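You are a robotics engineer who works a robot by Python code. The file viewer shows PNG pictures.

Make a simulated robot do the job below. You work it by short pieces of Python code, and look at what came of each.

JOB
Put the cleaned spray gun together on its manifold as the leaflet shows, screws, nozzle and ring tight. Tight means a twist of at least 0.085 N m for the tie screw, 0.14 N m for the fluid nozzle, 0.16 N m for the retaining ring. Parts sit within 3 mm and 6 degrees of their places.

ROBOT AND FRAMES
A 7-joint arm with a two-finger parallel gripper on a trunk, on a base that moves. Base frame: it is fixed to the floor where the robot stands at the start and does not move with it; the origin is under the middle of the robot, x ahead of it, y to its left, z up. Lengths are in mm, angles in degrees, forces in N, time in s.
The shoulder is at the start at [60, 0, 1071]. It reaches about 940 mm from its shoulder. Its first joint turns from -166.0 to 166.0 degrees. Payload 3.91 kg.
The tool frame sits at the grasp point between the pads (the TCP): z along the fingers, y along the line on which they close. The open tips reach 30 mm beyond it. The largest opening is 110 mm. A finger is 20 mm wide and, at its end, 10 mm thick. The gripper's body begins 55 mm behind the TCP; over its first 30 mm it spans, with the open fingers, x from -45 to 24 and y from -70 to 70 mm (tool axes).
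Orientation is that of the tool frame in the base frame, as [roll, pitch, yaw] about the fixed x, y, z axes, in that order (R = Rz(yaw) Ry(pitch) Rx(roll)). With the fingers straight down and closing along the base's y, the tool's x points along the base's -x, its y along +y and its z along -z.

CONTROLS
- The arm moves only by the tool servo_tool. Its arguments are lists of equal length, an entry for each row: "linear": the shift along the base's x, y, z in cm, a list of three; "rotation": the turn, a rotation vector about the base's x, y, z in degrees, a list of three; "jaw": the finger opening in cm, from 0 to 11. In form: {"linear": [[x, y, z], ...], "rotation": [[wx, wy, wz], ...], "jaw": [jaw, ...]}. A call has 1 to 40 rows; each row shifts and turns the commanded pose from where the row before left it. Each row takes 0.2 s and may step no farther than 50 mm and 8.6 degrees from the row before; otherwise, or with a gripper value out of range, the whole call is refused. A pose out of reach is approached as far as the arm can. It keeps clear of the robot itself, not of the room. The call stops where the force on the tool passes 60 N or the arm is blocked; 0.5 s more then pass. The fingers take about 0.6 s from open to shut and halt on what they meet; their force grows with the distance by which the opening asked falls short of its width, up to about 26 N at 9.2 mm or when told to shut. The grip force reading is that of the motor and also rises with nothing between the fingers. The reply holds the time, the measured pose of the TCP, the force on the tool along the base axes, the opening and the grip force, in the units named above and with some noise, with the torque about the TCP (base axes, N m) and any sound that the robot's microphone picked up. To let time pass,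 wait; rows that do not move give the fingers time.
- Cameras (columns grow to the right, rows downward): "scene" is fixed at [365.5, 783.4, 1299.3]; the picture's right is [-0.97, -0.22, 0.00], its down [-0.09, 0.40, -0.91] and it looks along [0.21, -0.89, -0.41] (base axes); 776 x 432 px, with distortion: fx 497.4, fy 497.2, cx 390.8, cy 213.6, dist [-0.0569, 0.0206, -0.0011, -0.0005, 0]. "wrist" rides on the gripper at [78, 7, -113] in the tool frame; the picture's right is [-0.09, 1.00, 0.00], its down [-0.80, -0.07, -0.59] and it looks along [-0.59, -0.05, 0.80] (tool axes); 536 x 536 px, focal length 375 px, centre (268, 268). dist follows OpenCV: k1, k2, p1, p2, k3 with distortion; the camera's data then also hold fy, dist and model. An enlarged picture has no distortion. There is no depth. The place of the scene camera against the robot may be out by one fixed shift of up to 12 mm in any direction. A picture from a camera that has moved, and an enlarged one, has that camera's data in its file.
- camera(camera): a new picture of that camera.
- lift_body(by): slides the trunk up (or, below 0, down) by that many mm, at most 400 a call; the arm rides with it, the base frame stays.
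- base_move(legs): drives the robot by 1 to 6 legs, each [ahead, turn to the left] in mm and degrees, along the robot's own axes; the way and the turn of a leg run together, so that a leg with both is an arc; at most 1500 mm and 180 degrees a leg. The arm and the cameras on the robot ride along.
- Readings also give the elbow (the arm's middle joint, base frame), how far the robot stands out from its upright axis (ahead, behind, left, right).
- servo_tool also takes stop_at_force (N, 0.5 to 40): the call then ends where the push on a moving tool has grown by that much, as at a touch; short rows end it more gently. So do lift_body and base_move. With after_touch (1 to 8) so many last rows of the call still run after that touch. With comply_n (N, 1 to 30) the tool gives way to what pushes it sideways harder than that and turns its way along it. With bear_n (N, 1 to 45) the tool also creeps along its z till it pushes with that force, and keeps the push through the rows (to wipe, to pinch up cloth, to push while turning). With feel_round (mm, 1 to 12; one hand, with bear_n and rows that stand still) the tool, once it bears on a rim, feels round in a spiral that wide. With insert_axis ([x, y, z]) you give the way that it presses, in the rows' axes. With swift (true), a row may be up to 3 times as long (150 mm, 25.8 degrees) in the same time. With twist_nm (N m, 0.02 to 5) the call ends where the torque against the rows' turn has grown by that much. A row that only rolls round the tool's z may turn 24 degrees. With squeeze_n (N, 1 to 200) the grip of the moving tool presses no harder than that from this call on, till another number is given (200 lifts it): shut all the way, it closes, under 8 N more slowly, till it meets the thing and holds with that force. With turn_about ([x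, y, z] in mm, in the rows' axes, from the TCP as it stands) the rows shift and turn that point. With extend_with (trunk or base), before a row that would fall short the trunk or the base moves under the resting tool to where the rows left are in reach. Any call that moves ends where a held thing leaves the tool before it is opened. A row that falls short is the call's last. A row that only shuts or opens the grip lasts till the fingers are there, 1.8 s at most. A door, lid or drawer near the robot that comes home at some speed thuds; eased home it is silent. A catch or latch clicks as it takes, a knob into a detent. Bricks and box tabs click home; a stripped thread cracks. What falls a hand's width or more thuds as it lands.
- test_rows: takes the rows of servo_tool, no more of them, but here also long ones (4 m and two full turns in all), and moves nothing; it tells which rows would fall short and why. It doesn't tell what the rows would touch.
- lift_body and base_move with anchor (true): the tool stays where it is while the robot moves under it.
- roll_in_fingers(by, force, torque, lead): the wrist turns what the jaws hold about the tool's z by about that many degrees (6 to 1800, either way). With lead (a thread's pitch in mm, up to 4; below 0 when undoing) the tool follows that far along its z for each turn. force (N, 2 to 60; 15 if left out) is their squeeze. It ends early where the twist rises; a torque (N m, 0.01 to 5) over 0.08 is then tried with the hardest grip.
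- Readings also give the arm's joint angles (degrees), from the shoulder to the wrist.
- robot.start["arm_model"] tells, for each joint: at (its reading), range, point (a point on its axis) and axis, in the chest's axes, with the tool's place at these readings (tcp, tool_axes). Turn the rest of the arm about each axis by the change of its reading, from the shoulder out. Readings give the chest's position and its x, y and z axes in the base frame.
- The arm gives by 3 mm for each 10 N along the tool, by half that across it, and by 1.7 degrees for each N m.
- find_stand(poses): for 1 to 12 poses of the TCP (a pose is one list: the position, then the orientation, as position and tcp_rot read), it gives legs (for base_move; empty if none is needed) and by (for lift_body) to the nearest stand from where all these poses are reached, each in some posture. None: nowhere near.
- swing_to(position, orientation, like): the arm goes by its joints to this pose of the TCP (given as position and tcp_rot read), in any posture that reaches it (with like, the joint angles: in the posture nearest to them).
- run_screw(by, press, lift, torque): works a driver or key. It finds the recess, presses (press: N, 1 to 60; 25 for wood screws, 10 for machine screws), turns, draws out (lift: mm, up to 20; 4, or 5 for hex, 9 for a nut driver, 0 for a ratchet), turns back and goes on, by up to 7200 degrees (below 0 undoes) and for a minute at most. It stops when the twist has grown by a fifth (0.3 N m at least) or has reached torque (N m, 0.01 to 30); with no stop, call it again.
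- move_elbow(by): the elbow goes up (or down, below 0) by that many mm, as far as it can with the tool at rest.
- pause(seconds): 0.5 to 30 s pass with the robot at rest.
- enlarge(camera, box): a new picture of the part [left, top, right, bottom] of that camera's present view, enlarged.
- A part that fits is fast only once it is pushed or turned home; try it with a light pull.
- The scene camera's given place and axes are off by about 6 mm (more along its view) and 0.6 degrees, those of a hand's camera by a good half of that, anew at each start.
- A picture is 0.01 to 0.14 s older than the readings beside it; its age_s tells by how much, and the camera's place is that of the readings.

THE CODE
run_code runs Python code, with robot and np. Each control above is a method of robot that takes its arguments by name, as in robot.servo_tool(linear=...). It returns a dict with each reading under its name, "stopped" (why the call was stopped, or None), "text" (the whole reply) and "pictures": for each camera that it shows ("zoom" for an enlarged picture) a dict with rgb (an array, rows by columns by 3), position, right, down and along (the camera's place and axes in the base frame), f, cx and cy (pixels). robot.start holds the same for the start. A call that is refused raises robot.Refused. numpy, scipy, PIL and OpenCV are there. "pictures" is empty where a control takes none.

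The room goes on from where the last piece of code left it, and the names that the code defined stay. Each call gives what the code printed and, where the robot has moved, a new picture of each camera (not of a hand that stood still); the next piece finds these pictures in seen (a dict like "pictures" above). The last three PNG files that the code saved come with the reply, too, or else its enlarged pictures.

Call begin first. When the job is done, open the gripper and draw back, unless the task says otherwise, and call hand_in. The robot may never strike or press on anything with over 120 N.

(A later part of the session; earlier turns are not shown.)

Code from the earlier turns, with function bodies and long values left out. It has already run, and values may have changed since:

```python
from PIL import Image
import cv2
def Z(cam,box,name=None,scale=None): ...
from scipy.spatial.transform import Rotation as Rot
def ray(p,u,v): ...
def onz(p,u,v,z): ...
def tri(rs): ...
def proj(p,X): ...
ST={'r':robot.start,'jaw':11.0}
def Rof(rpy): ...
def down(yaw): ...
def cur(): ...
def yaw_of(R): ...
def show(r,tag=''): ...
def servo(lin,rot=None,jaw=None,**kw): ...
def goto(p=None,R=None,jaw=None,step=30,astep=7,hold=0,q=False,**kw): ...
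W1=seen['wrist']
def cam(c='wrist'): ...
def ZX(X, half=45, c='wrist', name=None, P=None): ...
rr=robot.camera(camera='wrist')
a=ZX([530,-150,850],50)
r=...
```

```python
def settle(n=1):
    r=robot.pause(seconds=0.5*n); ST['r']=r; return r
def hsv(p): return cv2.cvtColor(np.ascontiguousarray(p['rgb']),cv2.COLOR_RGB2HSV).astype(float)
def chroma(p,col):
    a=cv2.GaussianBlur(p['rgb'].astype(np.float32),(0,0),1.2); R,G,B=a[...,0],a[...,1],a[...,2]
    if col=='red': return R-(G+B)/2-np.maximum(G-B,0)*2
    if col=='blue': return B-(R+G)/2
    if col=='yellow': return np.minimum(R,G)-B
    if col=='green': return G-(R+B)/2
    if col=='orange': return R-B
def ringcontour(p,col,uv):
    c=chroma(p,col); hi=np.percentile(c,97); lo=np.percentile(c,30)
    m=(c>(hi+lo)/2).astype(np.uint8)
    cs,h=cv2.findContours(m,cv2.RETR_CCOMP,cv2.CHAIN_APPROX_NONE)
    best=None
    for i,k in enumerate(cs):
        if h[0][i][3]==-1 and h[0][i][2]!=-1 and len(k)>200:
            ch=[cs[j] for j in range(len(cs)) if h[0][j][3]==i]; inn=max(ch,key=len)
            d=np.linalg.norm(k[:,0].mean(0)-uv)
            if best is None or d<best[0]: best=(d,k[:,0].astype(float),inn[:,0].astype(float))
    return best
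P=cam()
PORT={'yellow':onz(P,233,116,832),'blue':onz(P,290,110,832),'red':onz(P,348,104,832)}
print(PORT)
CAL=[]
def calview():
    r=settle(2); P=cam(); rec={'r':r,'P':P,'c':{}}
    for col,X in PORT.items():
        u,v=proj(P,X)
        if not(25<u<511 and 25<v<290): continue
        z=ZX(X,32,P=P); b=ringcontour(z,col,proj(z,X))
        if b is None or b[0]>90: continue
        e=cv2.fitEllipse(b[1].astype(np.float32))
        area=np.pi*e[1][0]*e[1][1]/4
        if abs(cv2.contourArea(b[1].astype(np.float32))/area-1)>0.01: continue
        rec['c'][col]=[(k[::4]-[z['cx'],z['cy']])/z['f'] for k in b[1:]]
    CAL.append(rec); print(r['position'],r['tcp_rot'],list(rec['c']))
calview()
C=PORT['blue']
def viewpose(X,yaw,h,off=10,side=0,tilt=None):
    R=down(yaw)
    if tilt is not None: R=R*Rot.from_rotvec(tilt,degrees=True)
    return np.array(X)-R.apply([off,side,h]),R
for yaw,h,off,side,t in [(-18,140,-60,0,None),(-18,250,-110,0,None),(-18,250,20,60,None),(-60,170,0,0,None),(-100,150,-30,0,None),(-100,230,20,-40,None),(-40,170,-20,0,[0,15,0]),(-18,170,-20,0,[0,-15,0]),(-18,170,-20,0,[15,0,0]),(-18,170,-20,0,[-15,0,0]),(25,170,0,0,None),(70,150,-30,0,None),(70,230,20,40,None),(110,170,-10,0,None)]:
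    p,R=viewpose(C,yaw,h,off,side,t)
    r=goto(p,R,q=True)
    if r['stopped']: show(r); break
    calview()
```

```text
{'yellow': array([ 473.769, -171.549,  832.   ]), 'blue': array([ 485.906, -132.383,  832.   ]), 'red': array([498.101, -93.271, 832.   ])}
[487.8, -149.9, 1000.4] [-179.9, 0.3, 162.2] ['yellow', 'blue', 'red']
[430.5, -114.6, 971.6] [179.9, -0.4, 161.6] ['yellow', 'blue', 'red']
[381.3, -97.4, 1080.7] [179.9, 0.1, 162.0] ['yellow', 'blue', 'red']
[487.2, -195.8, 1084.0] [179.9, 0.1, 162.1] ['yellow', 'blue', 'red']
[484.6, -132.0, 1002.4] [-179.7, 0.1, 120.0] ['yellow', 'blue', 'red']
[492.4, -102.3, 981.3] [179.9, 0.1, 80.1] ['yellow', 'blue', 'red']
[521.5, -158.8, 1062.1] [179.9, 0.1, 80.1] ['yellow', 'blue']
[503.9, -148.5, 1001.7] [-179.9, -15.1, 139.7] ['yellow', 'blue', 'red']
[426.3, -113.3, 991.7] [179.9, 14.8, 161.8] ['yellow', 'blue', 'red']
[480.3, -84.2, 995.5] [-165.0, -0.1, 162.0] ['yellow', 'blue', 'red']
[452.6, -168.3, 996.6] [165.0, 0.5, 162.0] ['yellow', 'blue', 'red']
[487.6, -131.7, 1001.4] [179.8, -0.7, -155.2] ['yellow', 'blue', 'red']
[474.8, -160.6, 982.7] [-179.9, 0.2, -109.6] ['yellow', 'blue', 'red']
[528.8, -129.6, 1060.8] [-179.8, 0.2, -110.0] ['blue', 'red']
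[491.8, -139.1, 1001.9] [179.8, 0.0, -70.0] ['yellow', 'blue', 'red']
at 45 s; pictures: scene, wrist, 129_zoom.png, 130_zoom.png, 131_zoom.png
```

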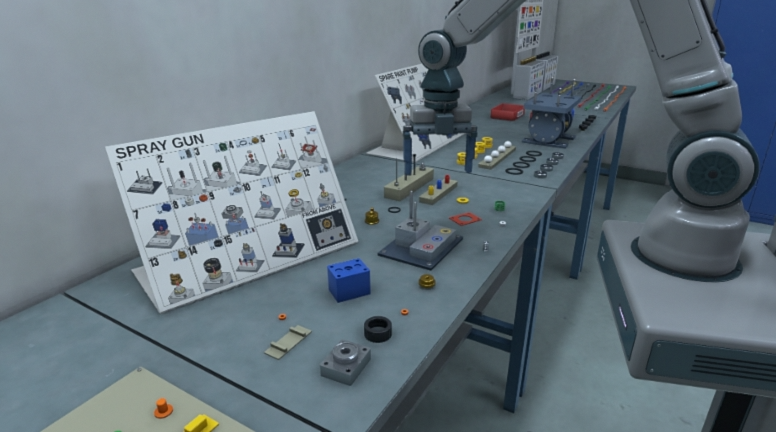

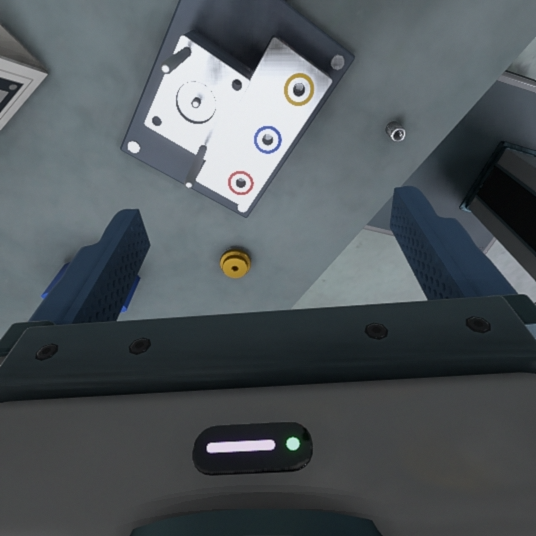

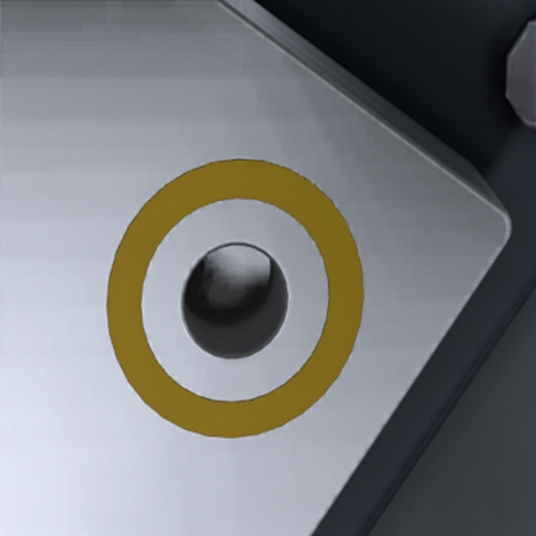

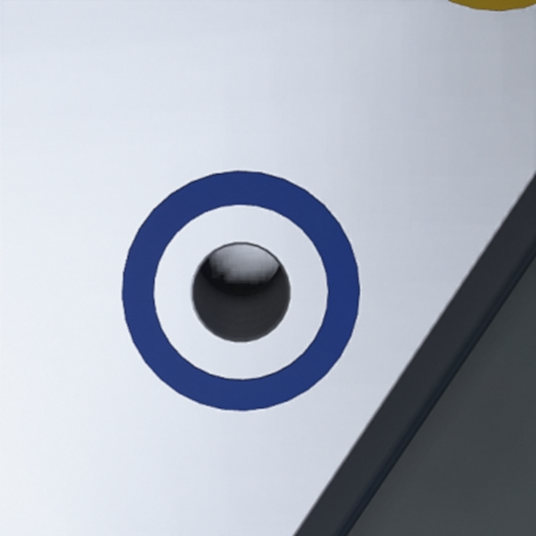

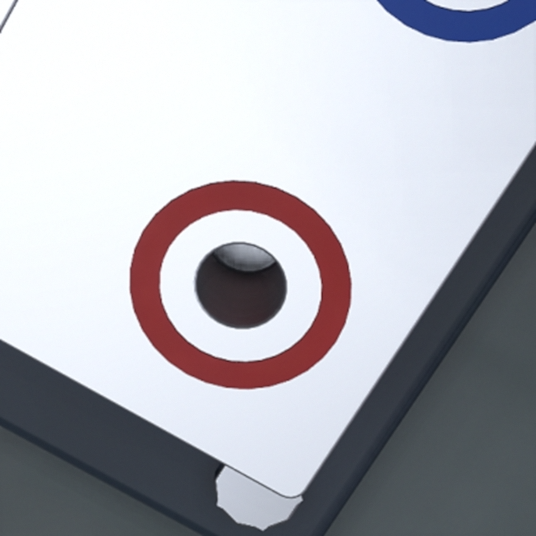

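```python
from scipy.optimize import least_squares
def camR(P): 
    M=np.array([P['right'],P['down'],P['along']]).T
    return Rot.from_matrix(M)
for c in CAL:
    R=Rof(c['r']['tcp_rot']);P=c['P']
    print(R.inv().apply(P['position']-np.array(c['r']['position'])),(R.inv()*camR(P)).as_rotvec(degrees=True))
cols=['yellow','blue','red']
M0=Rof(CAL[0]['r']['tcp_rot']).inv()*camR(CAL[0]['P'])
def campose(c,x,mode):
    if mode=='cam':
        Rc=camR(c['P']); return c['P']['position']+Rc.apply(x[:3]),Rc*Rot.from_rotvec(x[3:6],degrees=True)
    R=Rof(c['r']['tcp_rot']); return np.array(c['r']['position'])+R.apply(np.array([78,7,-113])+x[:3]),R*M0*Rot.from_rotvec(x[3:6],degrees=True)
def res(x,mode,det=False,usef=False):
    out=[];D=[]
    for c in CAL:
        o,Rc=campose(c,x,mode)
        for col,ks in c['c'].items():
            i=cols.index(col); cen=x[6+2*i:8+2*i]
            for j,k in enumerate(ks):
                d=Rc.apply(np.c_[k*(1+(x[15] if usef else 0)),np.ones(len(k))]); X=o+d*((x[12]-o[2])/d[:,2])[:,None]
                e=np.linalg.norm(X[:,:2]-cen,axis=1)-x[13+j]
                out.append(e/np.sqrt(len(e)))
                if det and j==0:
                    A=np.c_[2*X[:,:2],np.ones(len(X))]; s=np.linalg.lstsq(A,(X[:,:2]**2).sum(1),rcond=None)[0]
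                    D.append((col,s[:2]-cen,np.sqrt(s[2]+s[0]**2+s[1]**2)))
    return D if det else np.concatenate(out+[[x[15]*1e-3]])
x0=np.r_[np.zeros(6),np.concatenate([PORT[c][:2] for c in cols]),832,11,8,0]
FIT={}
for mode in ('cam','tcp'):
  for uf in (False,True):
    s=least_squares(res,x0,args=(mode,False,uf)); FIT[mode,uf]=s.x
    print(mode,uf,s.cost,s.x)
  D=res(FIT[mode,False],mode,True)
  print(np.array([np.r_[d[1],d[2]] for d in D if d[0]=='blue']))
```

```text
[  76.973    6.513 -113.116] [-27.591 -30.059  91.628]
[  80.506    7.613 -112.728] [-27.616 -30.213  91.637]
[  78.889    4.784 -114.03 ] [-27.713 -29.992  91.52 ]
[  78.352    7.509 -113.424] [-27.58  -30.13   91.477]
[  77.615    7.038 -112.574] [-27.598 -29.99   91.512]
[  77.968    5.436 -112.827] [-27.515 -30.104  91.494]
[  77.824    6.377 -114.425] [-27.571 -30.086  91.577]
[  79.431    6.873 -113.333] [-27.731 -30.022  91.544]
[  78.893    6.543 -113.404] [-27.716 -30.036  91.531]
[  79.075    6.077 -113.916] [-27.798 -30.141  91.534]
[  78.89     6.967 -114.076] [-27.4   -30.209  91.529]
[  79.656    6.264 -114.014] [-27.62  -30.083  91.44 ]
[  79.345    6.12  -113.089] [-27.592 -30.173  91.423]
[  77.687    5.665 -113.092] [-27.717 -30.159  91.585]
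[  78.838    8.342 -114.172] [-27.457 -30.138  91.475]
cam False 8.26373276548368 [  -0.234    2.14   -10.336   -0.114    0.366   -0.103  474.151 -170.816  486.552 -130.375  498.963  -89.872  831.539   10.991    8.116    0.   ]
cam True 8.246226366984548 [  -0.18     1.788   -8.813   -0.18     0.359   -0.104  474.145 -170.803  486.549 -130.372  498.96   -89.881  831.541   10.988    8.113    0.005]
[[-0.538  0.06  10.971]
 [-0.279  0.843 10.975]
 [-0.174 -0.391 11.062]
 [ 0.167  0.547 10.952]
 [ 0.082 -0.185 10.974]
 [-0.481  0.157 10.956]
 [-0.111 -0.458 10.992]
 [ 0.109  0.728 10.958]
 [ 0.668  0.223 10.992]
 [ 0.944 -0.223 11.004]
 [-0.42  -0.876 10.974]
 [-0.171  0.301 10.965]
 [ 0.19  -0.215 10.953]
 [-0.112 -0.565 10.947]
 [ 0.06   0.064 10.978]]
tcp False 16.01210924520767 [   5.171    0.267   -6.349   -0.392    0.196    0.13   474.218 -170.319  486.688 -130.402  499.163  -90.398  831.507   10.89     8.046    0.   ]
tcp True 15.663425562632804 [   2.462    0.258   -0.189   -0.683    0.16     0.126  474.193 -170.26   486.676 -130.389  499.149  -90.437  831.516   10.875    8.035    0.024]
[[-1.699  0.418 10.865]
 [ 0.389 -0.278 10.878]
 [-0.401  0.025 10.972]
 [ 0.67  -0.526 10.86 ]
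 [-0.741 -0.233 10.894]
 [ 0.851  0.422 10.867]
 [ 0.872 -0.338 10.86 ]
 [-0.216 -0.283 10.837]
 [ 0.395 -0.217 10.885]
 [ 0.199  0.096 10.863]
 [ 0.052 -0.297 10.853]
 [ 0.337  1.073 10.825]
 [-0.508  0.26  10.844]
 [-1.062 -0.933 10.851]
 [ 0.772  0.762 10.841]]
at 45 s; pictures: none, as the robot has not moved
```

```python
r=goto([420,-100,1020],down(-18),q=True)
r=goto([330,-330,1000],down(-18),jaw=4,hold=3)
FP={}
ims=[]
for j in (8,4,0):
    r=servo([[0,0,0]]*4,jaw=j); r=settle(); show(r)
    FP[j]=(r,cam())
Image.fromarray(np.hstack([FP[j][1]['rgb'] for j in (8,4,0)])).save('f.png')
```

```text
t 52.0 p [330.0, -328.0, 1000.5] yaw -18.0 tilt(-0.35,0.22) F [0.0, 0.4, 0.5] T [-0.03, -0.01, 0.0] w 39.6 g 0.1 
   > mean force: [-0.11, -0.28, -0.34]
   > joints allow a turn about the tool's z of: [260.0, -140.0]
 t 53.7 p [330.0, -327.9, 1000.8] yaw -18.2 tilt(0.12,0.38) F [-0.2, -0.5, 0.5] T [0.0, -0.02, 0.02] w 79.7 g 0.1 
   > mean force: [-0.22, 0.35, -0.08]
 t 55.4 p [330.0, -327.9, 1000.7] yaw -18.2 tilt(0.12,0.38) F [0.0, -0.6, 0.3] T [0.01, -0.02, -0.01] w 39.8 g 0.1 
   > mean force: [0.05, -0.23, 0.29]
 t 57.1 p [330.1, -327.9, 1000.7] yaw -18.2 tilt(0.12,0.38) F [0.3, -1.0, -0.5] T [0.0, 0.0, -0.01] w 0.1 g 20.8 
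   > mean force: [-0.24, 0.5, 0.18]
at 57 s; pictures: scene, wrist, f.png
```

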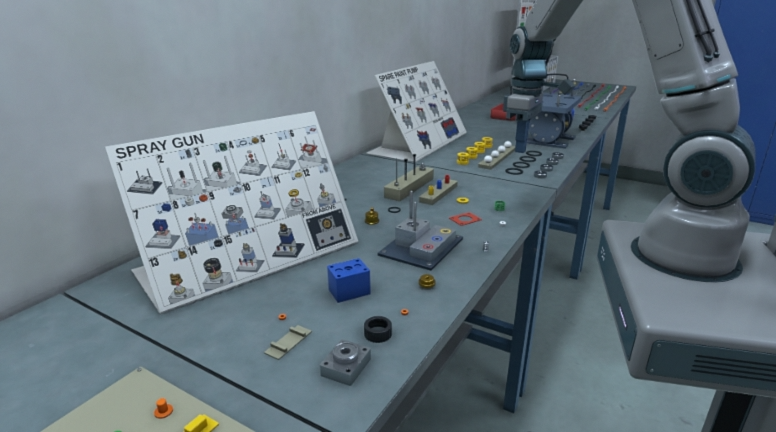

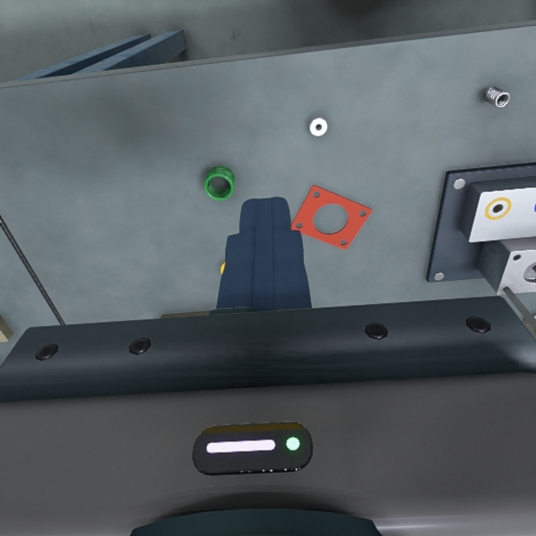

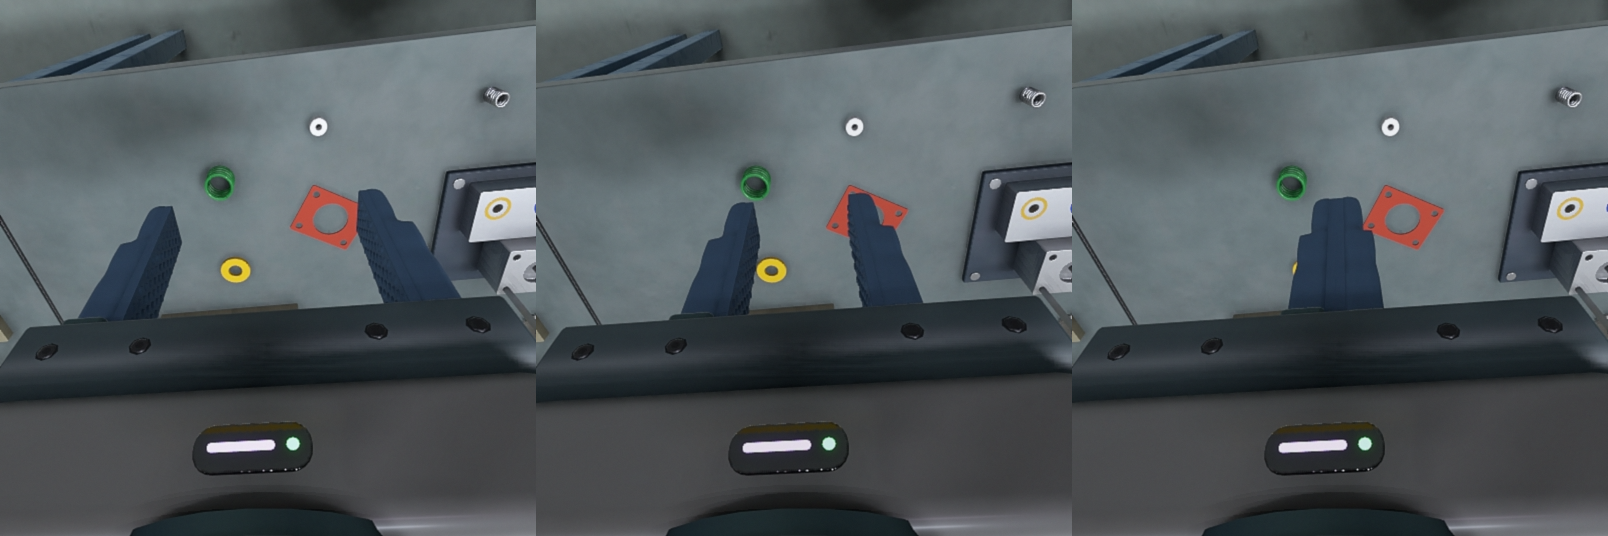

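```python
def grid(img,step=50):
    im=np.ascontiguousarray(img).copy()
    H,W=im.shape[:2]
    for x in range(0,W,step):
        cv2.line(im,(x,0),(x,6),(255,255,0),1); cv2.putText(im,str(x),(x+2,16),0,0.35,(255,255,0),1)
    for y in range(step,H,step):
        cv2.line(im,(0,y),(6,y),(255,255,0),1); cv2.putText(im,str(y),(8,y+4),0,0.35,(255,255,0),1)
    return im
def bright(img,g=0.6): return (255*(img/255.)**g).astype(np.uint8)
r=goto([330,-200,1000],down(-18),jaw=11,hold=3); r=settle(); show(r)
fa=Z('wrist',[90,185,180,275]); fb=Z('wrist',[365,165,455,255]); w110=r['width']
r=servo([[0,0,0]]*4,jaw=2); r=settle(); show(r); w20=r['width']
fc=Z('wrist',[220,180,310,270])
sc=ZX(np.array(r['position'])+[0,0,20],40,'scene')
Image.fromarray(np.hstack([grid(bright(f['rgb'])) for f in (fa,fb,fc)])).save('f.png')
Image.fromarray(sc['rgb']).save('g.png')
```

```text
t 58.8 p [329.5, -200.3, 1000.8] yaw -18.0 tilt(-0.22,-0.03) F [-0.4, 0.6, -0.3] T [-0.02, -0.04, 0.01] w 109.8 g 0.1 
   > mean force: [0.17, 0.41, -0.51]
   > joints allow a turn about the tool's z of: [260.0, -150.0]
 t 59.3 p [329.6, -200.7, 1000.8] yaw -17.9 tilt(-0.13,-0.06) F [0.1, -0.6, 0.5] T [0.0, 0.03, 0.01] w 109.8 g 0.0 
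   > mean force: [-0.13, 0.12, -0.03]
 t 61.4 p [329.7, -200.6, 1000.7] yaw -17.9 tilt(-0.13,-0.06) F [-0.3, -0.3, 0.6] T [0.02, 0.0, 0.0] w 19.7 g 0.1 
   > mean force: [-0.18, -0.05, 0.29]
at 61 s; pictures: scene, wrist, f.png, g.png
```

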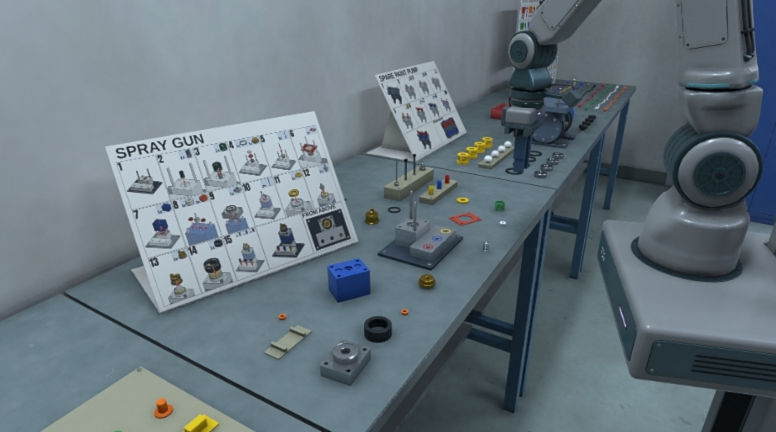

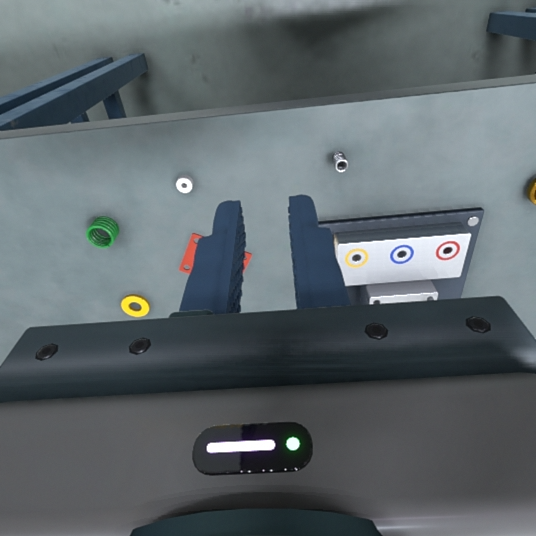

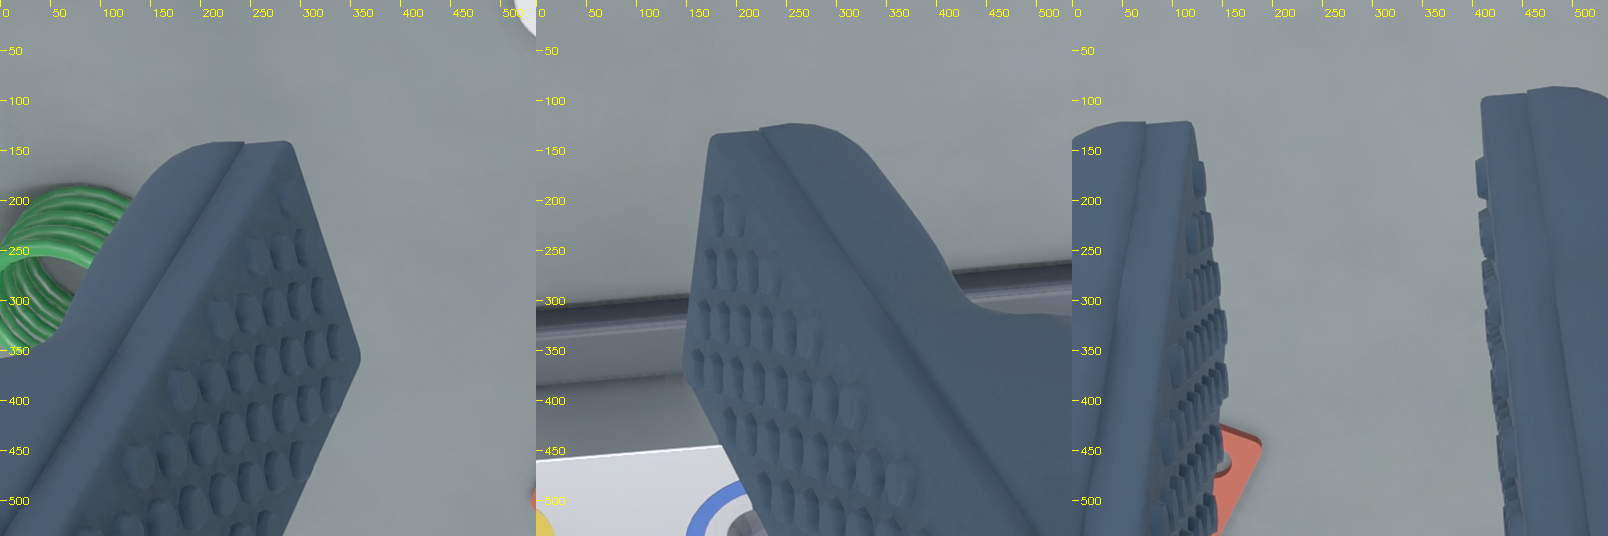

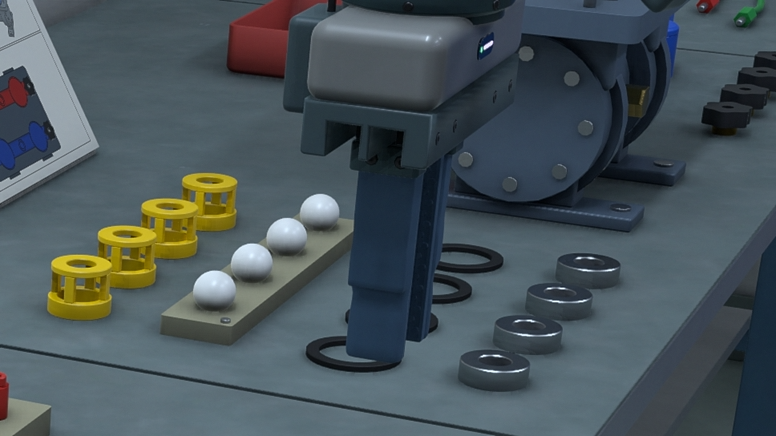

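```python
def nz(z,u,v): return np.array([(u-z['cx'])/z['f'],(v-z['cy'])/z['f']])
FC=[(nz(fa,292,139.5),(1,-w110/2)),(nz(fa,362.5,358),(-1,-w110/2)),(nz(fb,174,133.5),(1,w110/2)),(nz(fb,145.5,373),(-1,w110/2)),(nz(fc,121,120.5),(1,-w20/2)),(nz(fc,409,96.5),(1,w20/2))]
# mean nominal mount
NOMp=np.mean([Rof(c['r']['tcp_rot']).inv().apply(c['P']['position']-np.array(c['r']['position'])) for c in CAL],0)
NOMR=Rot.concatenate([Rof(c['r']['tcp_rot']).inv()*camR(c['P']) for c in CAL]).mean()
print(NOMp,NOMR.as_matrix().T)
def toolpose(r,P,w=0.65):
    # tool pose, blending the camera's given pose (weight w) and the TCP reading
    R1=Rof(r['tcp_rot']);p1=np.array(r['position'])
    R2=camR(P)*NOMR.inv(); p2=P['position']-R2.apply(NOMp)
    R=Rot.from_rotvec(w*(R2*R1.inv()).as_rotvec())*R1
    return p1+w*(p2-p1),R
def fres(x,hw=10,zt=30,dy=0):
    pc=NOMp+x[:3];Rc=NOMR*Rot.from_rotvec(x[3:6],degrees=True);out=[]
    for n,(sx,y) in FC:
        X=Rc.inv().apply(np.array([sx*hw,y+np.sign(y)*dy,zt])-pc); out+=list((X[:2]/X[2]-n)*X[2])
    return np.array(out)
def rres(x,w,det=False):
    out=[];D=[]
    for c in CAL:
        p,R=toolpose(c['r'],c['P'],w); o=p+R.apply(NOMp+x[:3]);Rc=R*NOMR*Rot.from_rotvec(x[3:6],degrees=True)
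        for col,ks in c['c'].items():
            i=cols.index(col); cen=x[6+2*i:8+2*i]
            for j,k in enumerate(ks):
                d=Rc.apply(np.c_[k,np.ones(len(k))]); X=o+d*((x[12]-o[2])/d[:,2])[:,None]
                e=np.linalg.norm(X[:,:2]-cen,axis=1)-x[13+j]
                out.append(e/np.sqrt(len(e)))
    return np.concatenate(out)
s=least_squares(fres,np.zeros(6)); print('fingers only',s.x,s.fun)
for w in (0,0.5,0.65,0.8,1,1.2):
    s=least_squares(rres,x0[:15],args=(w,)); print(w,s.cost,s.x)
for w in (0.65,):
    s=least_squares(lambda x:np.r_[rres(x,w),4*fres(x,x[15],x[16],x[17]),(x[15]-10)*1,(x[16]-30)*0.5,x[17]*3],np.r_[x0[:15],10,30,0]); print(w,s.cost,s.x,fres(s.x,*s.x[15:18]))
```

```text
[  78.663    6.541 -113.481] [[-0.088  0.996 -0.001]
 [-0.801 -0.071 -0.594]
 [-0.592 -0.052  0.804]]
fingers only [ 9.104  0.766  0.8   -2.818  0.347  0.108] [-0.287 -0.104  0.241  0.17   0.219  0.077 -0.144 -0.01   0.492 -0.138 -0.521  0.006]
0 16.012109245111073 [   4.508    0.726   -5.867   -0.341    0.177    0.219  474.218 -170.319  486.688 -130.402  499.163  -90.398  831.507   10.89     8.046]
0.5 6.930390441000027 [   4.464    0.443   -7.724   -0.226    0.271    0.057  474.184 -170.567  486.62  -130.388  499.063  -90.134  831.519   10.935    8.073]
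0.65 6.235828130720657 [   4.451    0.356   -8.282   -0.193    0.3      0.009  474.174 -170.642  486.6   -130.384  499.033  -90.055  831.524   10.95     8.085]
0.8 6.479576731536618 [   4.439    0.268   -8.84    -0.159    0.328   -0.039  474.164 -170.716  486.579 -130.38   499.003  -89.977  831.53    10.967    8.097]
1 8.26373276550698 [   4.423    0.15    -9.585   -0.114    0.366   -0.103  474.151 -170.816  486.552 -130.375  498.963  -89.872  831.539   10.991    8.116]
1.2 11.71339928868696 [   4.408    0.029  -10.331   -0.07     0.405   -0.167  474.138 -170.917  486.525 -130.371  498.923  -89.767  831.549   11.017    8.137]
0.65 9.917068219124044 [   2.943    0.496   -6.768   -0.01     0.26    -0.004  474.242 -170.46   486.623 -130.397  498.995  -90.263  831.081   10.894    8.043    9.771   28.356    0.588] [-0.012 -0.071  0.064  0.137 -0.036  0.137 -0.076 -0.104  0.12  -0.06  -0.043  0.014]
at 61 s; pictures: none, as the robot has not moved
```

```python
XC=s.x.copy()
def touchdown(maxd=30,f=3,stepmm=1.0,**kw):
    n=int(np.ceil(maxd/stepmm)); r=None
    while n>0:
        m=min(n,40); n-=m
        r=servo([[0,0,-stepmm]]*m,stop_at_force=f,**kw)
        if r['stopped']: break
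    return r
r=goto([395,-235,900],down(-18),jaw=0.3,hold=1)
r=goto([395,-235,845],down(-18),hold=2)
r=touchdown(20,3,0.8); show(r)
r=settle(2); show(r); P=cam(); print(toolpose(r,P)[0],toolpose(r,P,1)[0])
for i in range(4):
    r=servo([[0,0,0.5],[0,0,0],[0,0,0],[0,0,0],[0,0,0]]); print(r['position'],r['mean force'])
```

```text
t 63.0 p [394.9, -234.4, 900.1] yaw -17.9 tilt(-0.22,-0.03) F [1.1, -0.7, -0.6] T [0.01, -0.01, -0.02] w 3.0 g 0.0 
   > joints allow a turn about the tool's z of: [250.0, -210.0]
 t 63.9 p [395.8, -235.8, 843.8] yaw -17.9 tilt(0.25,0.13) F [0.0, 0.3, 0.4] T [0.0, 0.01, 0.01] w 3.0 g 0.0 
   > mean force: [0.61, -0.11, -0.6]
   > joints allow a turn about the tool's z of: [250.0, -210.0]
 t 68.7 p [396.1, -236.2, 830.8] yaw -17.9 tilt(0.25,0.13) F [-0.3, 0.6, 0.7] T [0.01, 0.05, 0.05] w 3.1 g 0.0 STOP:stopped in row 21: the force on the tool changed by as much as was asked; the commanded pose now lies on the row's line, as far along as the tool got
   > joints allow a turn about the tool's z of: [250.0, -210.0]
   > stopped in row 21: the force on the tool changed by as much as was asked; the commanded pose now lies on the row's line, as far along as the tool got
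 t 69.7 p [396.1, -236.2, 830.8] yaw -17.9 tilt(0.25,0.13) F [-0.7, -0.1, 0.5] T [0.03, 0.02, 0.02] w 3.1 g 0.1 
   > mean force: [0.37, 0.03, 0.32]
[ 396.008 -235.287  830.521] [ 395.958 -234.795  830.371]
[396.4, -235.2, 831.4] [0.39, -0.01, 0.01]
[396.4, -235.2, 831.4] [-0.01, 0.21, 0.01]
[396.4, -235.2, 831.4] [0.02, 0.12, 0.11]
[396.5, -236.2, 832.6] [-0.38, -0.08, 0.22]
at 74 s; pictures: scene, wrist
```

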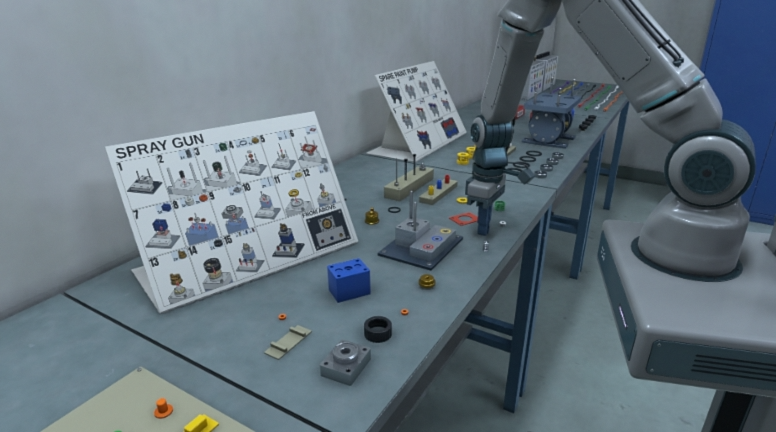

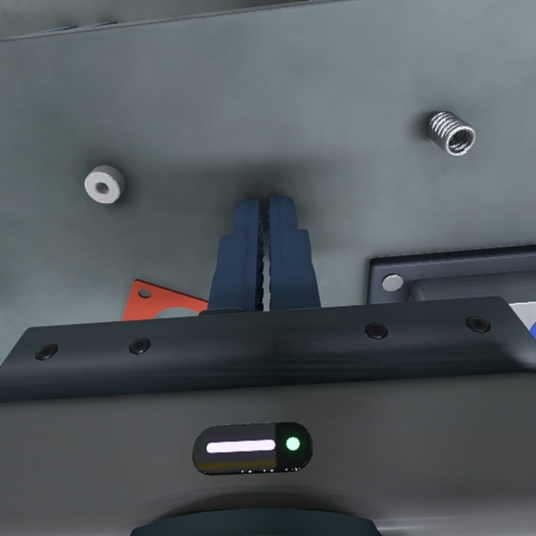

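```python
def step(d,rot=None,n=3,**kw):
    return servo([d]+[[0,0,0]]*n,[rot if rot is not None else [0,0,0]]+[[0,0,0]]*n,**kw)
for i in range(10):
    r=step([0,0,-0.5]); P=cam(); print(r['position'],r['tcp_rot'],r['mean force'],toolpose(r,P,1)[0],r['joint angles'])
    if r['mean force'][2]>8: break
for i in range(6):
    r=step([0,0,0.5]); P=cam(); print(r['position'],r['tcp_rot'],r['mean force'],toolpose(r,P,1)[0],r['joint angles'])
```

```text
[396.6, -236.2, 832.6] [179.8, 0.2, 162.1] [-0.01, 0.11, 0.23] [ 396.27  -236.318  831.908] [20.5, 37.9, -17.4, 123.8, 29.8, 22.1, -44.3]
[396.6, -235.0, 829.1] [179.8, 0.2, 162.1] [0.39, 0.29, 0.02] [ 398.304 -236.641  831.379] [20.6, 38.0, -17.2, 123.8, 29.9, 22.0, -44.4]
[396.6, -235.0, 829.1] [179.8, 0.2, 162.1] [-0.18, 0.34, 0.07] [ 398.307 -236.642  831.481] [20.6, 38.0, -17.2, 123.8, 29.9, 22.0, -44.4]
[396.6, -235.0, 828.6] [179.8, 0.2, 162.1] [0.42, 0.2, 0.43] [ 398.281 -236.55   830.967] [20.6, 38.1, -17.2, 123.8, 29.9, 22.0, -44.4]
[395.9, -236.2, 829.9] [179.8, 0.2, 162.1] [-0.03, 0.44, 2.44] [ 396.088 -236.221  830.001] [20.6, 38.2, -17.2, 123.7, 29.9, 21.9, -44.4]
[395.9, -236.2, 829.9] [179.8, 0.2, 162.1] [0.44, -0.1, 2.48] [ 396.079 -236.221  829.995] [20.6, 38.2, -17.2, 123.7, 29.9, 21.9, -44.4]
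[395.9, -236.2, 829.9] [179.9, 0.2, 162.1] [-0.28, 0.4, 3.3] [ 396.075 -236.238  829.897] [20.6, 38.2, -17.2, 123.7, 29.9, 21.9, -44.4]
[395.9, -236.3, 829.9] [179.9, 0.2, 162.1] [-0.06, 0.36, 6.03] [ 396.149 -236.266  829.988] [20.5, 38.2, -17.2, 123.7, 29.9, 21.9, -44.3]
[395.9, -236.3, 829.9] [179.9, 0.2, 162.1] [0.15, 0.36, 5.85] [ 396.144 -236.267  829.985] [20.5, 38.2, -17.2, 123.7, 29.9, 21.9, -44.3]
[395.9, -236.3, 829.9] [179.9, 0.2, 162.1] [0.09, 0.41, 8.34] [ 396.112 -236.278  829.967] [20.5, 38.2, -17.2, 123.6, 29.9, 22.0, -44.3]
[395.9, -236.3, 829.9] [179.9, 0.2, 162.1] [0.05, 0.55, 8.59] [ 396.107 -236.28   829.965] [20.5, 38.2, -17.2, 123.6, 29.9, 22.0, -44.3]
[395.9, -236.3, 829.9] [179.9, 0.2, 162.1] [0.12, 0.19, 5.65] [ 396.142 -236.252  829.98 ] [20.5, 38.2, -17.2, 123.7, 29.9, 21.9, -44.3]
[395.9, -236.3, 829.9] [179.9, 0.2, 162.1] [-0.06, 0.36, 5.69] [ 396.148 -236.265  829.987] [20.5, 38.2, -17.2, 123.7, 29.9, 21.9, -44.3]
[395.9, -236.2, 829.9] [179.8, 0.2, 162.1] [0.22, 0.18, 3.12] [ 396.079 -236.223  829.996] [20.6, 38.2, -17.2, 123.7, 29.9, 21.9, -44.3]
[395.9, -236.2, 829.9] [179.8, 0.2, 162.1] [-0.29, 0.47, 3.36] [ 396.079 -236.223  829.996] [20.6, 38.2, -17.2, 123.7, 29.9, 21.9, -44.3]
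[395.9, -236.3, 830.0] [179.8, 0.2, 162.1] [0.22, -0.21, 0.37] [ 396.142 -236.268  830.022] [20.7, 38.1, -17.1, 123.8, 29.9, 21.9, -44.4]
at 88 s; pictures: scene, wrist
```

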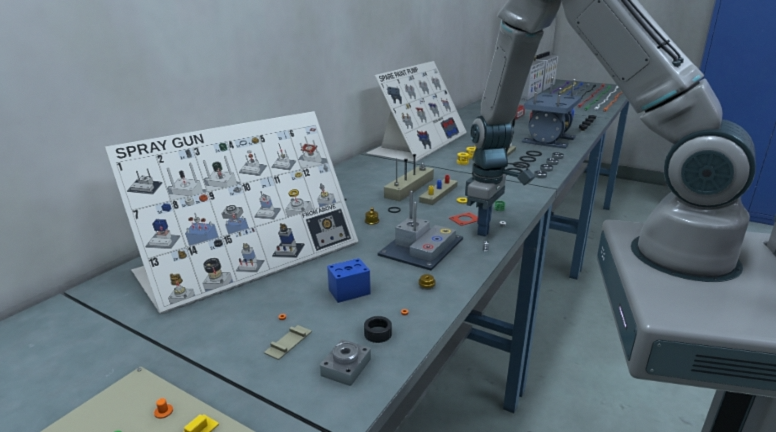

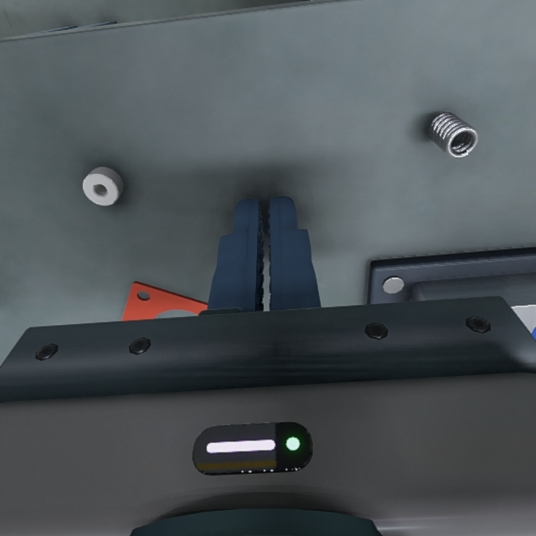

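```python
r=step([0,0,12])
def tcam(x=None):
    x=XC if x is None else x
    return NOMp+x[:3],NOMR*Rot.from_rotvec(x[3:6],degrees=True)
def fix(z,pose):
    # picture with the calibrated camera pose for a given tool pose
    p,R=pose; pc,Rc=tcam(); M=(R*Rc).as_matrix()
    q=dict(z); q['position']=p+R.apply(pc); q['right'],q['down'],q['along']=M.T
    return q
P=cam(); Pf=fix(P,toolpose(r,P)); Xw=onz(Pf,*proj(Pf,[352,-292,808]),808)
z=ZX(Xw,40,P=Pf); 
def whitec(z):
    g=cv2.GaussianBlur(z['rgb'].astype(np.float32).mean(2),(0,0),1.5)
    m=(g>(np.median(g)+np.percentile(g,97))/2+8).astype(np.uint8)
    n,l,st,ce=cv2.connectedComponentsWithStats(m); i=1+np.argmax(st[1:,4]); return ce[i]
R0=down(-18)
def meas():
    r=ST['r'];P=cam(); z=Z('wrist',box0); q=fix(z,(np.array([0,0,842.]),R0)); X=onz(q,*whitec(z),808)
    return -X[:2],np.array(r['position']),toolpose(r,P,1)[0],r['tcp_rot']
u,v=proj(Pf,Xw); box0=[u-45,v-45,u+45,v+45]
m0=meas()
for d in [[0.5,0,0]]*7+[[0,0.5,0]]*7+[[-0.5,-0.5,0]]*7:
    step(d); m=meas(); print(d,(m[0]-m0[0]).round(2),'tcp',(m[1]-m0[1]).round(1),'cam',(m[2]-m0[2]).round(1),m[3])
```

```text
[0.5, 0, 0] [-0.07  0.03] tcp [ 0.  -0.1 -0.2] cam [-0.  -0.2 -0.2] [179.8, 0.2, 162.1]
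[0.5, 0, 0] [0.93 0.32] tcp [ 2.5 -0.1 -0.1] cam [-0.1 -0.5 -1.3] [179.8, 0.2, 162.1]
[0.5, 0, 0] [0.95 0.32] tcp [ 2.5 -0.1 -0.1] cam [-0.1 -0.4 -1.3] [179.8, 0.2, 162.1]
[0.5, 0, 0] [1.95 0.61] tcp [ 4.4 -1.  -0.4] cam [ 1.   0.2 -1.8] [179.8, 0.2, 162.1]
[0.5, 0, 0] [1.93 0.59] tcp [ 4.4 -1.  -0.3] cam [ 0.9  0.2 -1.8] [179.8, 0.2, 162.1]
[0.5, 0, 0] [ 2.17 -0.36] tcp [ 3.2 -1.3 -0.8] cam [ 2.  -1.9 -0.8] [179.8, 0.2, 162.1]
[0.5, 0, 0] [ 3.18 -0.05] tcp [ 4.7 -0.5 -0.6] cam [ 3.7 -0.7 -0.5] [179.8, 0.2, 162.1]
[0, 0.5, 0] [ 3.19 -0.06] tcp [ 4.7 -0.5 -0.6] cam [ 3.7 -0.7 -0.5] [179.8, 0.2, 162.1]
[0, 0.5, 0] [3.13 0.4 ] tcp [4.1 0.  0.8] cam [ 1.6  0.3 -0.5] [179.8, 0.2, 162.1]
[0, 0.5, 0] [4.17 0.65] tcp [ 5.2 -0.2  0.4] cam [ 2.9 -0.4  0.9] [179.8, 0.2, 162.1]
[0, 0.5, 0] [3.94 1.78] tcp [5.2 1.5 0.1] cam [ 4.4  1.1 -1.1] [179.8, 0.2, 162.1]
[0, 0.5, 0] [3.94 1.73] tcp [5.2 1.5 0.1] cam [ 4.4  1.  -1.1] [179.8, 0.2, 162.1]
[0, 0.5, 0] [3.74 2.78] tcp [5.8 3.  0.3] cam [ 4.2  2.8 -0.1] [179.8, 0.2, 162.1]
[0, 0.5, 0] [3.56 3.85] tcp [ 5.   2.9 -0.5] cam [ 3.1  4.6 -0.2] [179.8, 0.2, 162.1]
[-0.5, -0.5, 0] [2.85 2.68] tcp [ 4.6  2.1 -0.3] cam [ 3.3  1.2 -1.1] [179.8, 0.2, 162.1]
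[-0.5, -0.5, 0] [2.8  2.66] tcp [ 4.6  2.1 -0.3] cam [ 3.2  1.2 -1.1] [179.8, 0.2, 162.1]
[-0.5, -0.5, 0] [1.87 2.48] tcp [ 3.6  1.9 -0.9] cam [ 0.8  2.1 -1.5] [179.8, 0.2, 162.1]
[-0.5, -0.5, 0] [1.16 1.32] tcp [3.2 1.7 0.3] cam [ 0.9  0.6 -0.7] [179.8, 0.2, 162.1]
[-0.5, -0.5, 0] [1.14 1.32] tcp [3.2 1.7 0.3] cam [ 0.8  0.6 -0.7] [179.8, 0.2, 162.1]
[-0.5, -0.5, 0] [0.41 0.13] tcp [2.  0.6 0.4] cam [-0.2 -0.9  0.2] [179.8, 0.2, 162.1]
[-0.5, -0.5, 0] [0.41 0.14] tcp [2.  0.6 0.4] cam [-0.2 -0.8  0.2] [179.8, 0.2, 162.1]
at 108 s; pictures: scene, wrist, 259_zoom.png, 262_zoom.png, 265_zoom.png
```

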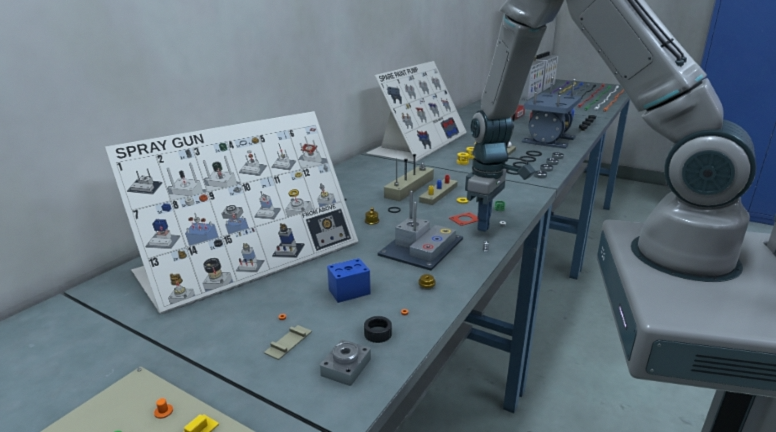

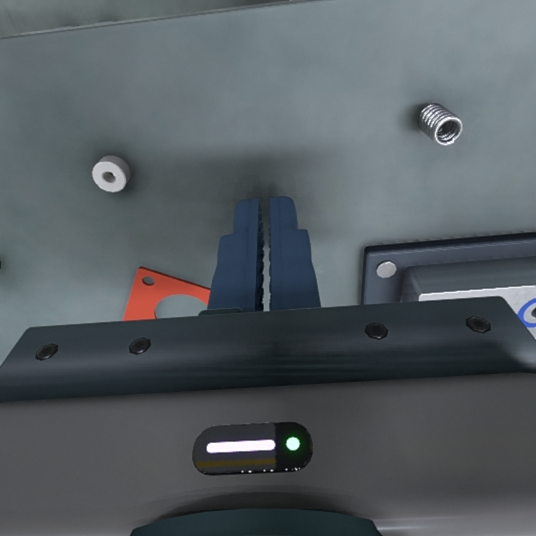

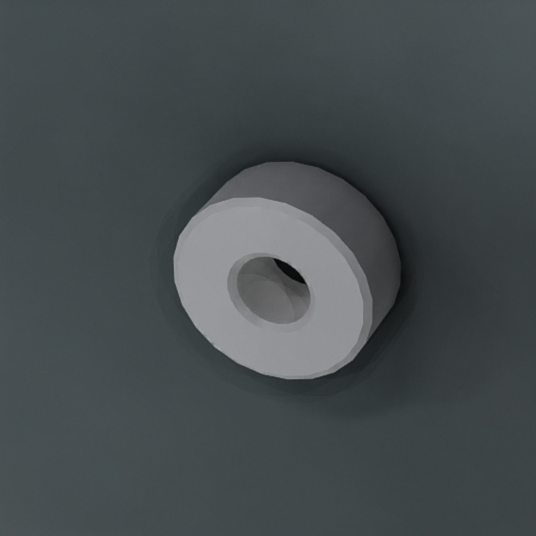

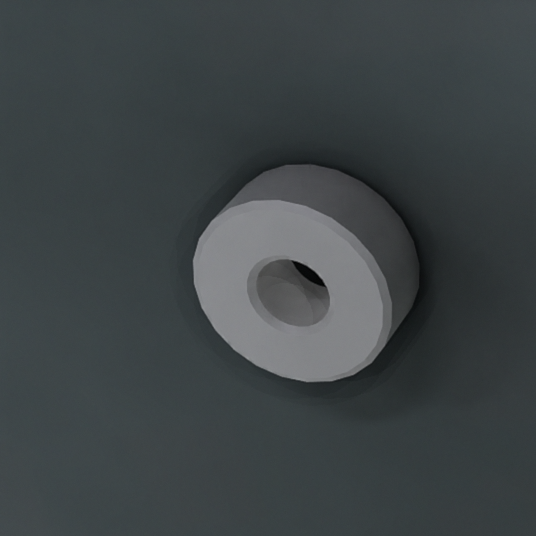

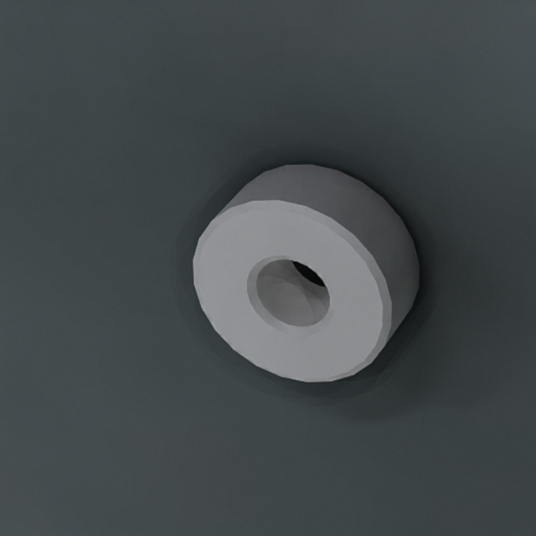

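```python
YAW=-17.15
r=ST['r']; P=cam(); p,R=toolpose(r,P,0.5)
K={'p':p.copy(),'R':R,'vp':0.3,'vr':0.02}
def kupdate(r,free=True):
    if not free: return
    P=cam(); p,R=toolpose(r,P,0.55)
    g=K['vp']/(K['vp']+0.4); K['p']=K['p']+g*(p-K['p']); K['vp']*=1-g
    g=K['vr']/(K['vr']+0.01); K['R']=Rot.from_rotvec(g*(R*K['R'].inv()).as_rotvec())*K['R']; K['vr']*=1-g
    K['obs']=p; K['obsR']=R
def kreset():
    r=ST['r']; P=cam(); p,R=toolpose(r,P,0.55); K.update(p=p,R=R,vp=0.4,vr=0.01)
def servo(lin,rot=None,jaw=None,upd=True,**kw):
    lin=np.atleast_2d(np.array(lin,float)); n=len(lin)
    rot=np.zeros((n,3)) if rot is None else np.atleast_2d(np.array(rot,float))
    if jaw is None: jaw=ST['jaw']
    if np.isscalar(jaw): jaw=[jaw]*n
    r=robot.servo_tool(linear=(lin/10).tolist(),rotation=rot.tolist(),jaw=[float(j) for j in jaw],**kw)
    ST['r']=r; ST['jaw']=float(jaw[-1])
    special=any(k in kw for k in('bear_n','comply_n','turn_about','feel_round'))
    if special or (r['stopped'] and np.abs(rot).sum()>0): kreset()
    elif r['stopped']:
        d=lin.sum(0); L=np.linalg.norm(d)
        if L>0:
            d=d/L; p,_=toolpose(r,cam(),0.55); K['p']=K['p']+d*((p-K['p'])@d); K['vp']+=0.1
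        else: kreset()
    else:
        K['p']=K['p']+lin.sum(0)
        for w in rot: K['R']=Rot.from_rotvec(w,degrees=True)*K['R']
        L=np.linalg.norm(lin,axis=1).sum(); A=np.linalg.norm(rot,axis=1).sum()
        K['vp']+=L*0.0004+A*0.0005; K['vr']+=L*0.00002+A*0.00005
        f=np.linalg.norm(r.get('mean force',r['force']))
        if upd and (L>1.5 or A>1) and f<1.6 and np.abs(lin[-2:]).sum()==0 and np.abs(rot[-2:]).sum()==0: kupdate(r)
    return r
def cur(): return K['p'].copy(),K['R']
def show(r=None,tag=''):
    r=r or ST['r']
    R=Rof(r['tcp_rot']); z=R.as_matrix()[:,2]
    print(tag,'t',r['clock'],'p',r['position'],'K',K['p'].round(1),'yaw %.1f tilt(%.1f,%.1f)'%(yaw_of(R),np.degrees(z[0]),np.degrees(z[1])),'F',r.get('mean force',r['force']),'T',r['ft_torque'],'w',r['width'],'g',r['gripper_force'],'STOP:'+str(r['stopped'])[:200] if r['stopped'] else '')
    for l in r['text'].split('\n'):
        if l.split(':')[0] not in ('clock','position','tcp_rot','force','mean force','ft_torque','width','gripper_force','joint angles','elbow','trunk travel left (down, up)','robot x, y, heading','stands out','chest position','chest axes',"joints allow a turn about the tool's z of") and not l.startswith('stopped in row'): print('   >',l)
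def goto(p=None,R=None,jaw=None,step=30,astep=7,hold=2,q=False,**kw):
    p0,R0=cur()
    p=p0 if p is None else np.array(p,float)
    R=R0 if R is None else R
    d=p-p0; w=(R*R0.inv()).as_rotvec(degrees=True)
    n=int(max(1,np.ceil(np.linalg.norm(d)/step),np.ceil(np.linalg.norm(w)/astep)))
    k=n
    while k>0:
        m=min(k,40-hold); k-=m
        h=hold if k==0 else 0
        r=servo([d/n]*m+[[0,0,0]]*h,[w/n]*m+[[0,0,0]]*h,jaw,**kw)
        if r['stopped']: break
    if not q or r['stopped']: show(r)
    return r
def pose_now():
    return K['p'].copy(),K['R']
def snap(X,half=45,pose=None):
    pose=pose or pose_now()
    P=fix(BASEP,pose)
    return fix(ZX(X,half,P=P),pose)
BASEP=cam()
def projN(p,X):
    X=np.atleast_2d(X)-np.array(p['position']); z=X@p['along']
    return np.c_[p['cx']+p['f']*(X@p['right'])/z,p['cy']+p.get('fy',p['f'])*(X@p['down'])/z]
def axes(yaw):
    a=np.radians(yaw); return np.array([np.cos(a),np.sin(a),0]),np.array([-np.sin(a),np.cos(a),0])
EU,EV=axes(YAW)
def ortho(z,C,half=30,px=500,yaw=None,g=1.0,gridmm=5):
    # picture right = +v, picture down = +u (like the hand camera at this yaw)
    eu,ev=axes(YAW if yaw is None else yaw); t=(np.arange(px)-px/2)*2*half/px
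    X=np.array(C)+t[:,None,None]*eu+t[None,:,None]*ev
    uv=projN(z,X.reshape(-1,3)).reshape(px,px,2).astype(np.float32)
    im=cv2.remap(bright(z['rgb'],g),uv[...,0],uv[...,1],cv2.INTER_CUBIC)
    if gridmm:
        for k in np.arange(-(half//gridmm)*gridmm,half+.1,gridmm):
            i=int(round(px/2+k*px/2/half))
            cv2.line(im,(i,0),(i,8),(255,255,0),1);cv2.line(im,(0,i),(8,i),(255,255,0),1)
            cv2.putText(im,'%d'%k,(i-6,20),0,0.33,(255,255,0),1);cv2.putText(im,'%d'%k,(10,i+3),0,0.33,(255,255,0),1)
            for k2 in np.arange(-(half//gridmm)*gridmm,half+.1,gridmm):
                j=int(round(px/2+k2*px/2/half)); cv2.circle(im,(i,j),1 if (k or k2) else 2,(255,0,255),-1)
    return im
def circ(C,r,n=72,ax=None):
    t=np.linspace(0,2*np.pi,n,endpoint=False)
    e1,e2=(np.array([1,0,0.]),np.array([0,1,0.])) if ax is None else ax
    return np.array(C,float)+r*np.cos(t)[:,None]*e1+r*np.sin(t)[:,None]*e2
def draw(z,curves,g=1.0,col=(0,255,0),dots=True):
    im=np.ascontiguousarray(bright(z['rgb'],g)).copy()
    for c in curves:
        for u,v in projN(z,c):
            if abs(u)<5000 and abs(v)<5000: cv2.circle(im,(int(round(u)),int(round(v))),1,col,-1)
    return im
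def save(ims,name='f.png',ncol=3):
    H=max(i.shape[0] for i in ims);W=max(i.shape[1] for i in ims)
    ims=[np.pad(i,((0,H-i.shape[0]),(0,W-i.shape[1]),(0,0))) for i in ims]
    if len(ims)>ncol:
        while len(ims)%ncol: ims.append(np.zeros_like(ims[0]))
    rows=[np.hstack(ims[i:i+ncol]) for i in range(0,len(ims),ncol)]
    Image.fromarray(np.vstack(rows)).save(name)
r=goto([396,-236,900],down(YAW),jaw=11)
G0=np.array([437.,-310,801.5])
GV=[]
for yaw,off,h in [(YAW,-70,90),(YAW,30,80),(YAW-90,20,80),(YAW+60,20,90)]:
    p,R=viewpose(G0,yaw,h+30,off)
    r=goto(p,R); print(K['obs']-K['p'],(K['obsR']*K['R'].inv()).as_rotvec(degrees=True))
    GV.append(snap(G0,85))
save([ortho(z,G0,45) for z in GV],ncol=2)
```

```text
t 109.2 p [396.5, -236.2, 900.4] K [ 396.  -235.9  899.8] yaw -17.3 tilt(0.1,-0.1) F [-0.26, 0.13, 0.5] T [-0.02, 0.0, 0.0] w 110.4 g 0.1 
 t 110.4 p [370.5, -288.9, 920.0] K [ 370.2 -289.4  921.1] yaw -17.3 tilt(0.1,-0.1) F [-0.39, -0.22, 0.34] T [-0.03, 0.0, 0.0] w 110.4 g 0.0 
[ 0.229  0.003 -0.701] [-0.066 -0.046 -0.098]
 t 111.6 p [465.3, -320.9, 911.1] K [ 465.3 -319.4  911.6] yaw -16.9 tilt(-0.2,-0.0) F [0.75, -0.12, 0.26] T [0.01, 0.02, 0.05] w 110.4 g 0.1 
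[-0.783 -1.263  0.246] [-0.034  0.108  0.178]
 t 114.8 p [431.4, -328.3, 911.1] K [ 431.2 -329.1  911.3] yaw -106.9 tilt(0.1,0.1) F [-0.05, 0.22, 0.07] T [0.01, -0.02, 0.04] w 110.4 g 0.1 
[ 0.138 -0.025 -0.35 ] [ 0.023 -0.02   0.088]
 t 119.7 p [452.1, -296.8, 922.2] K [ 451.6 -296.3  921.9] yaw 42.6 tilt(-0.1,-0.1) F [0.0, 0.35, -0.03] T [-0.05, 0.04, -0.02] w 110.4 g 0.1 
[-0.14   0.253  0.694] [-0.035  0.008 -0.089]
at 120 s; pictures: scene, wrist, f.png
```

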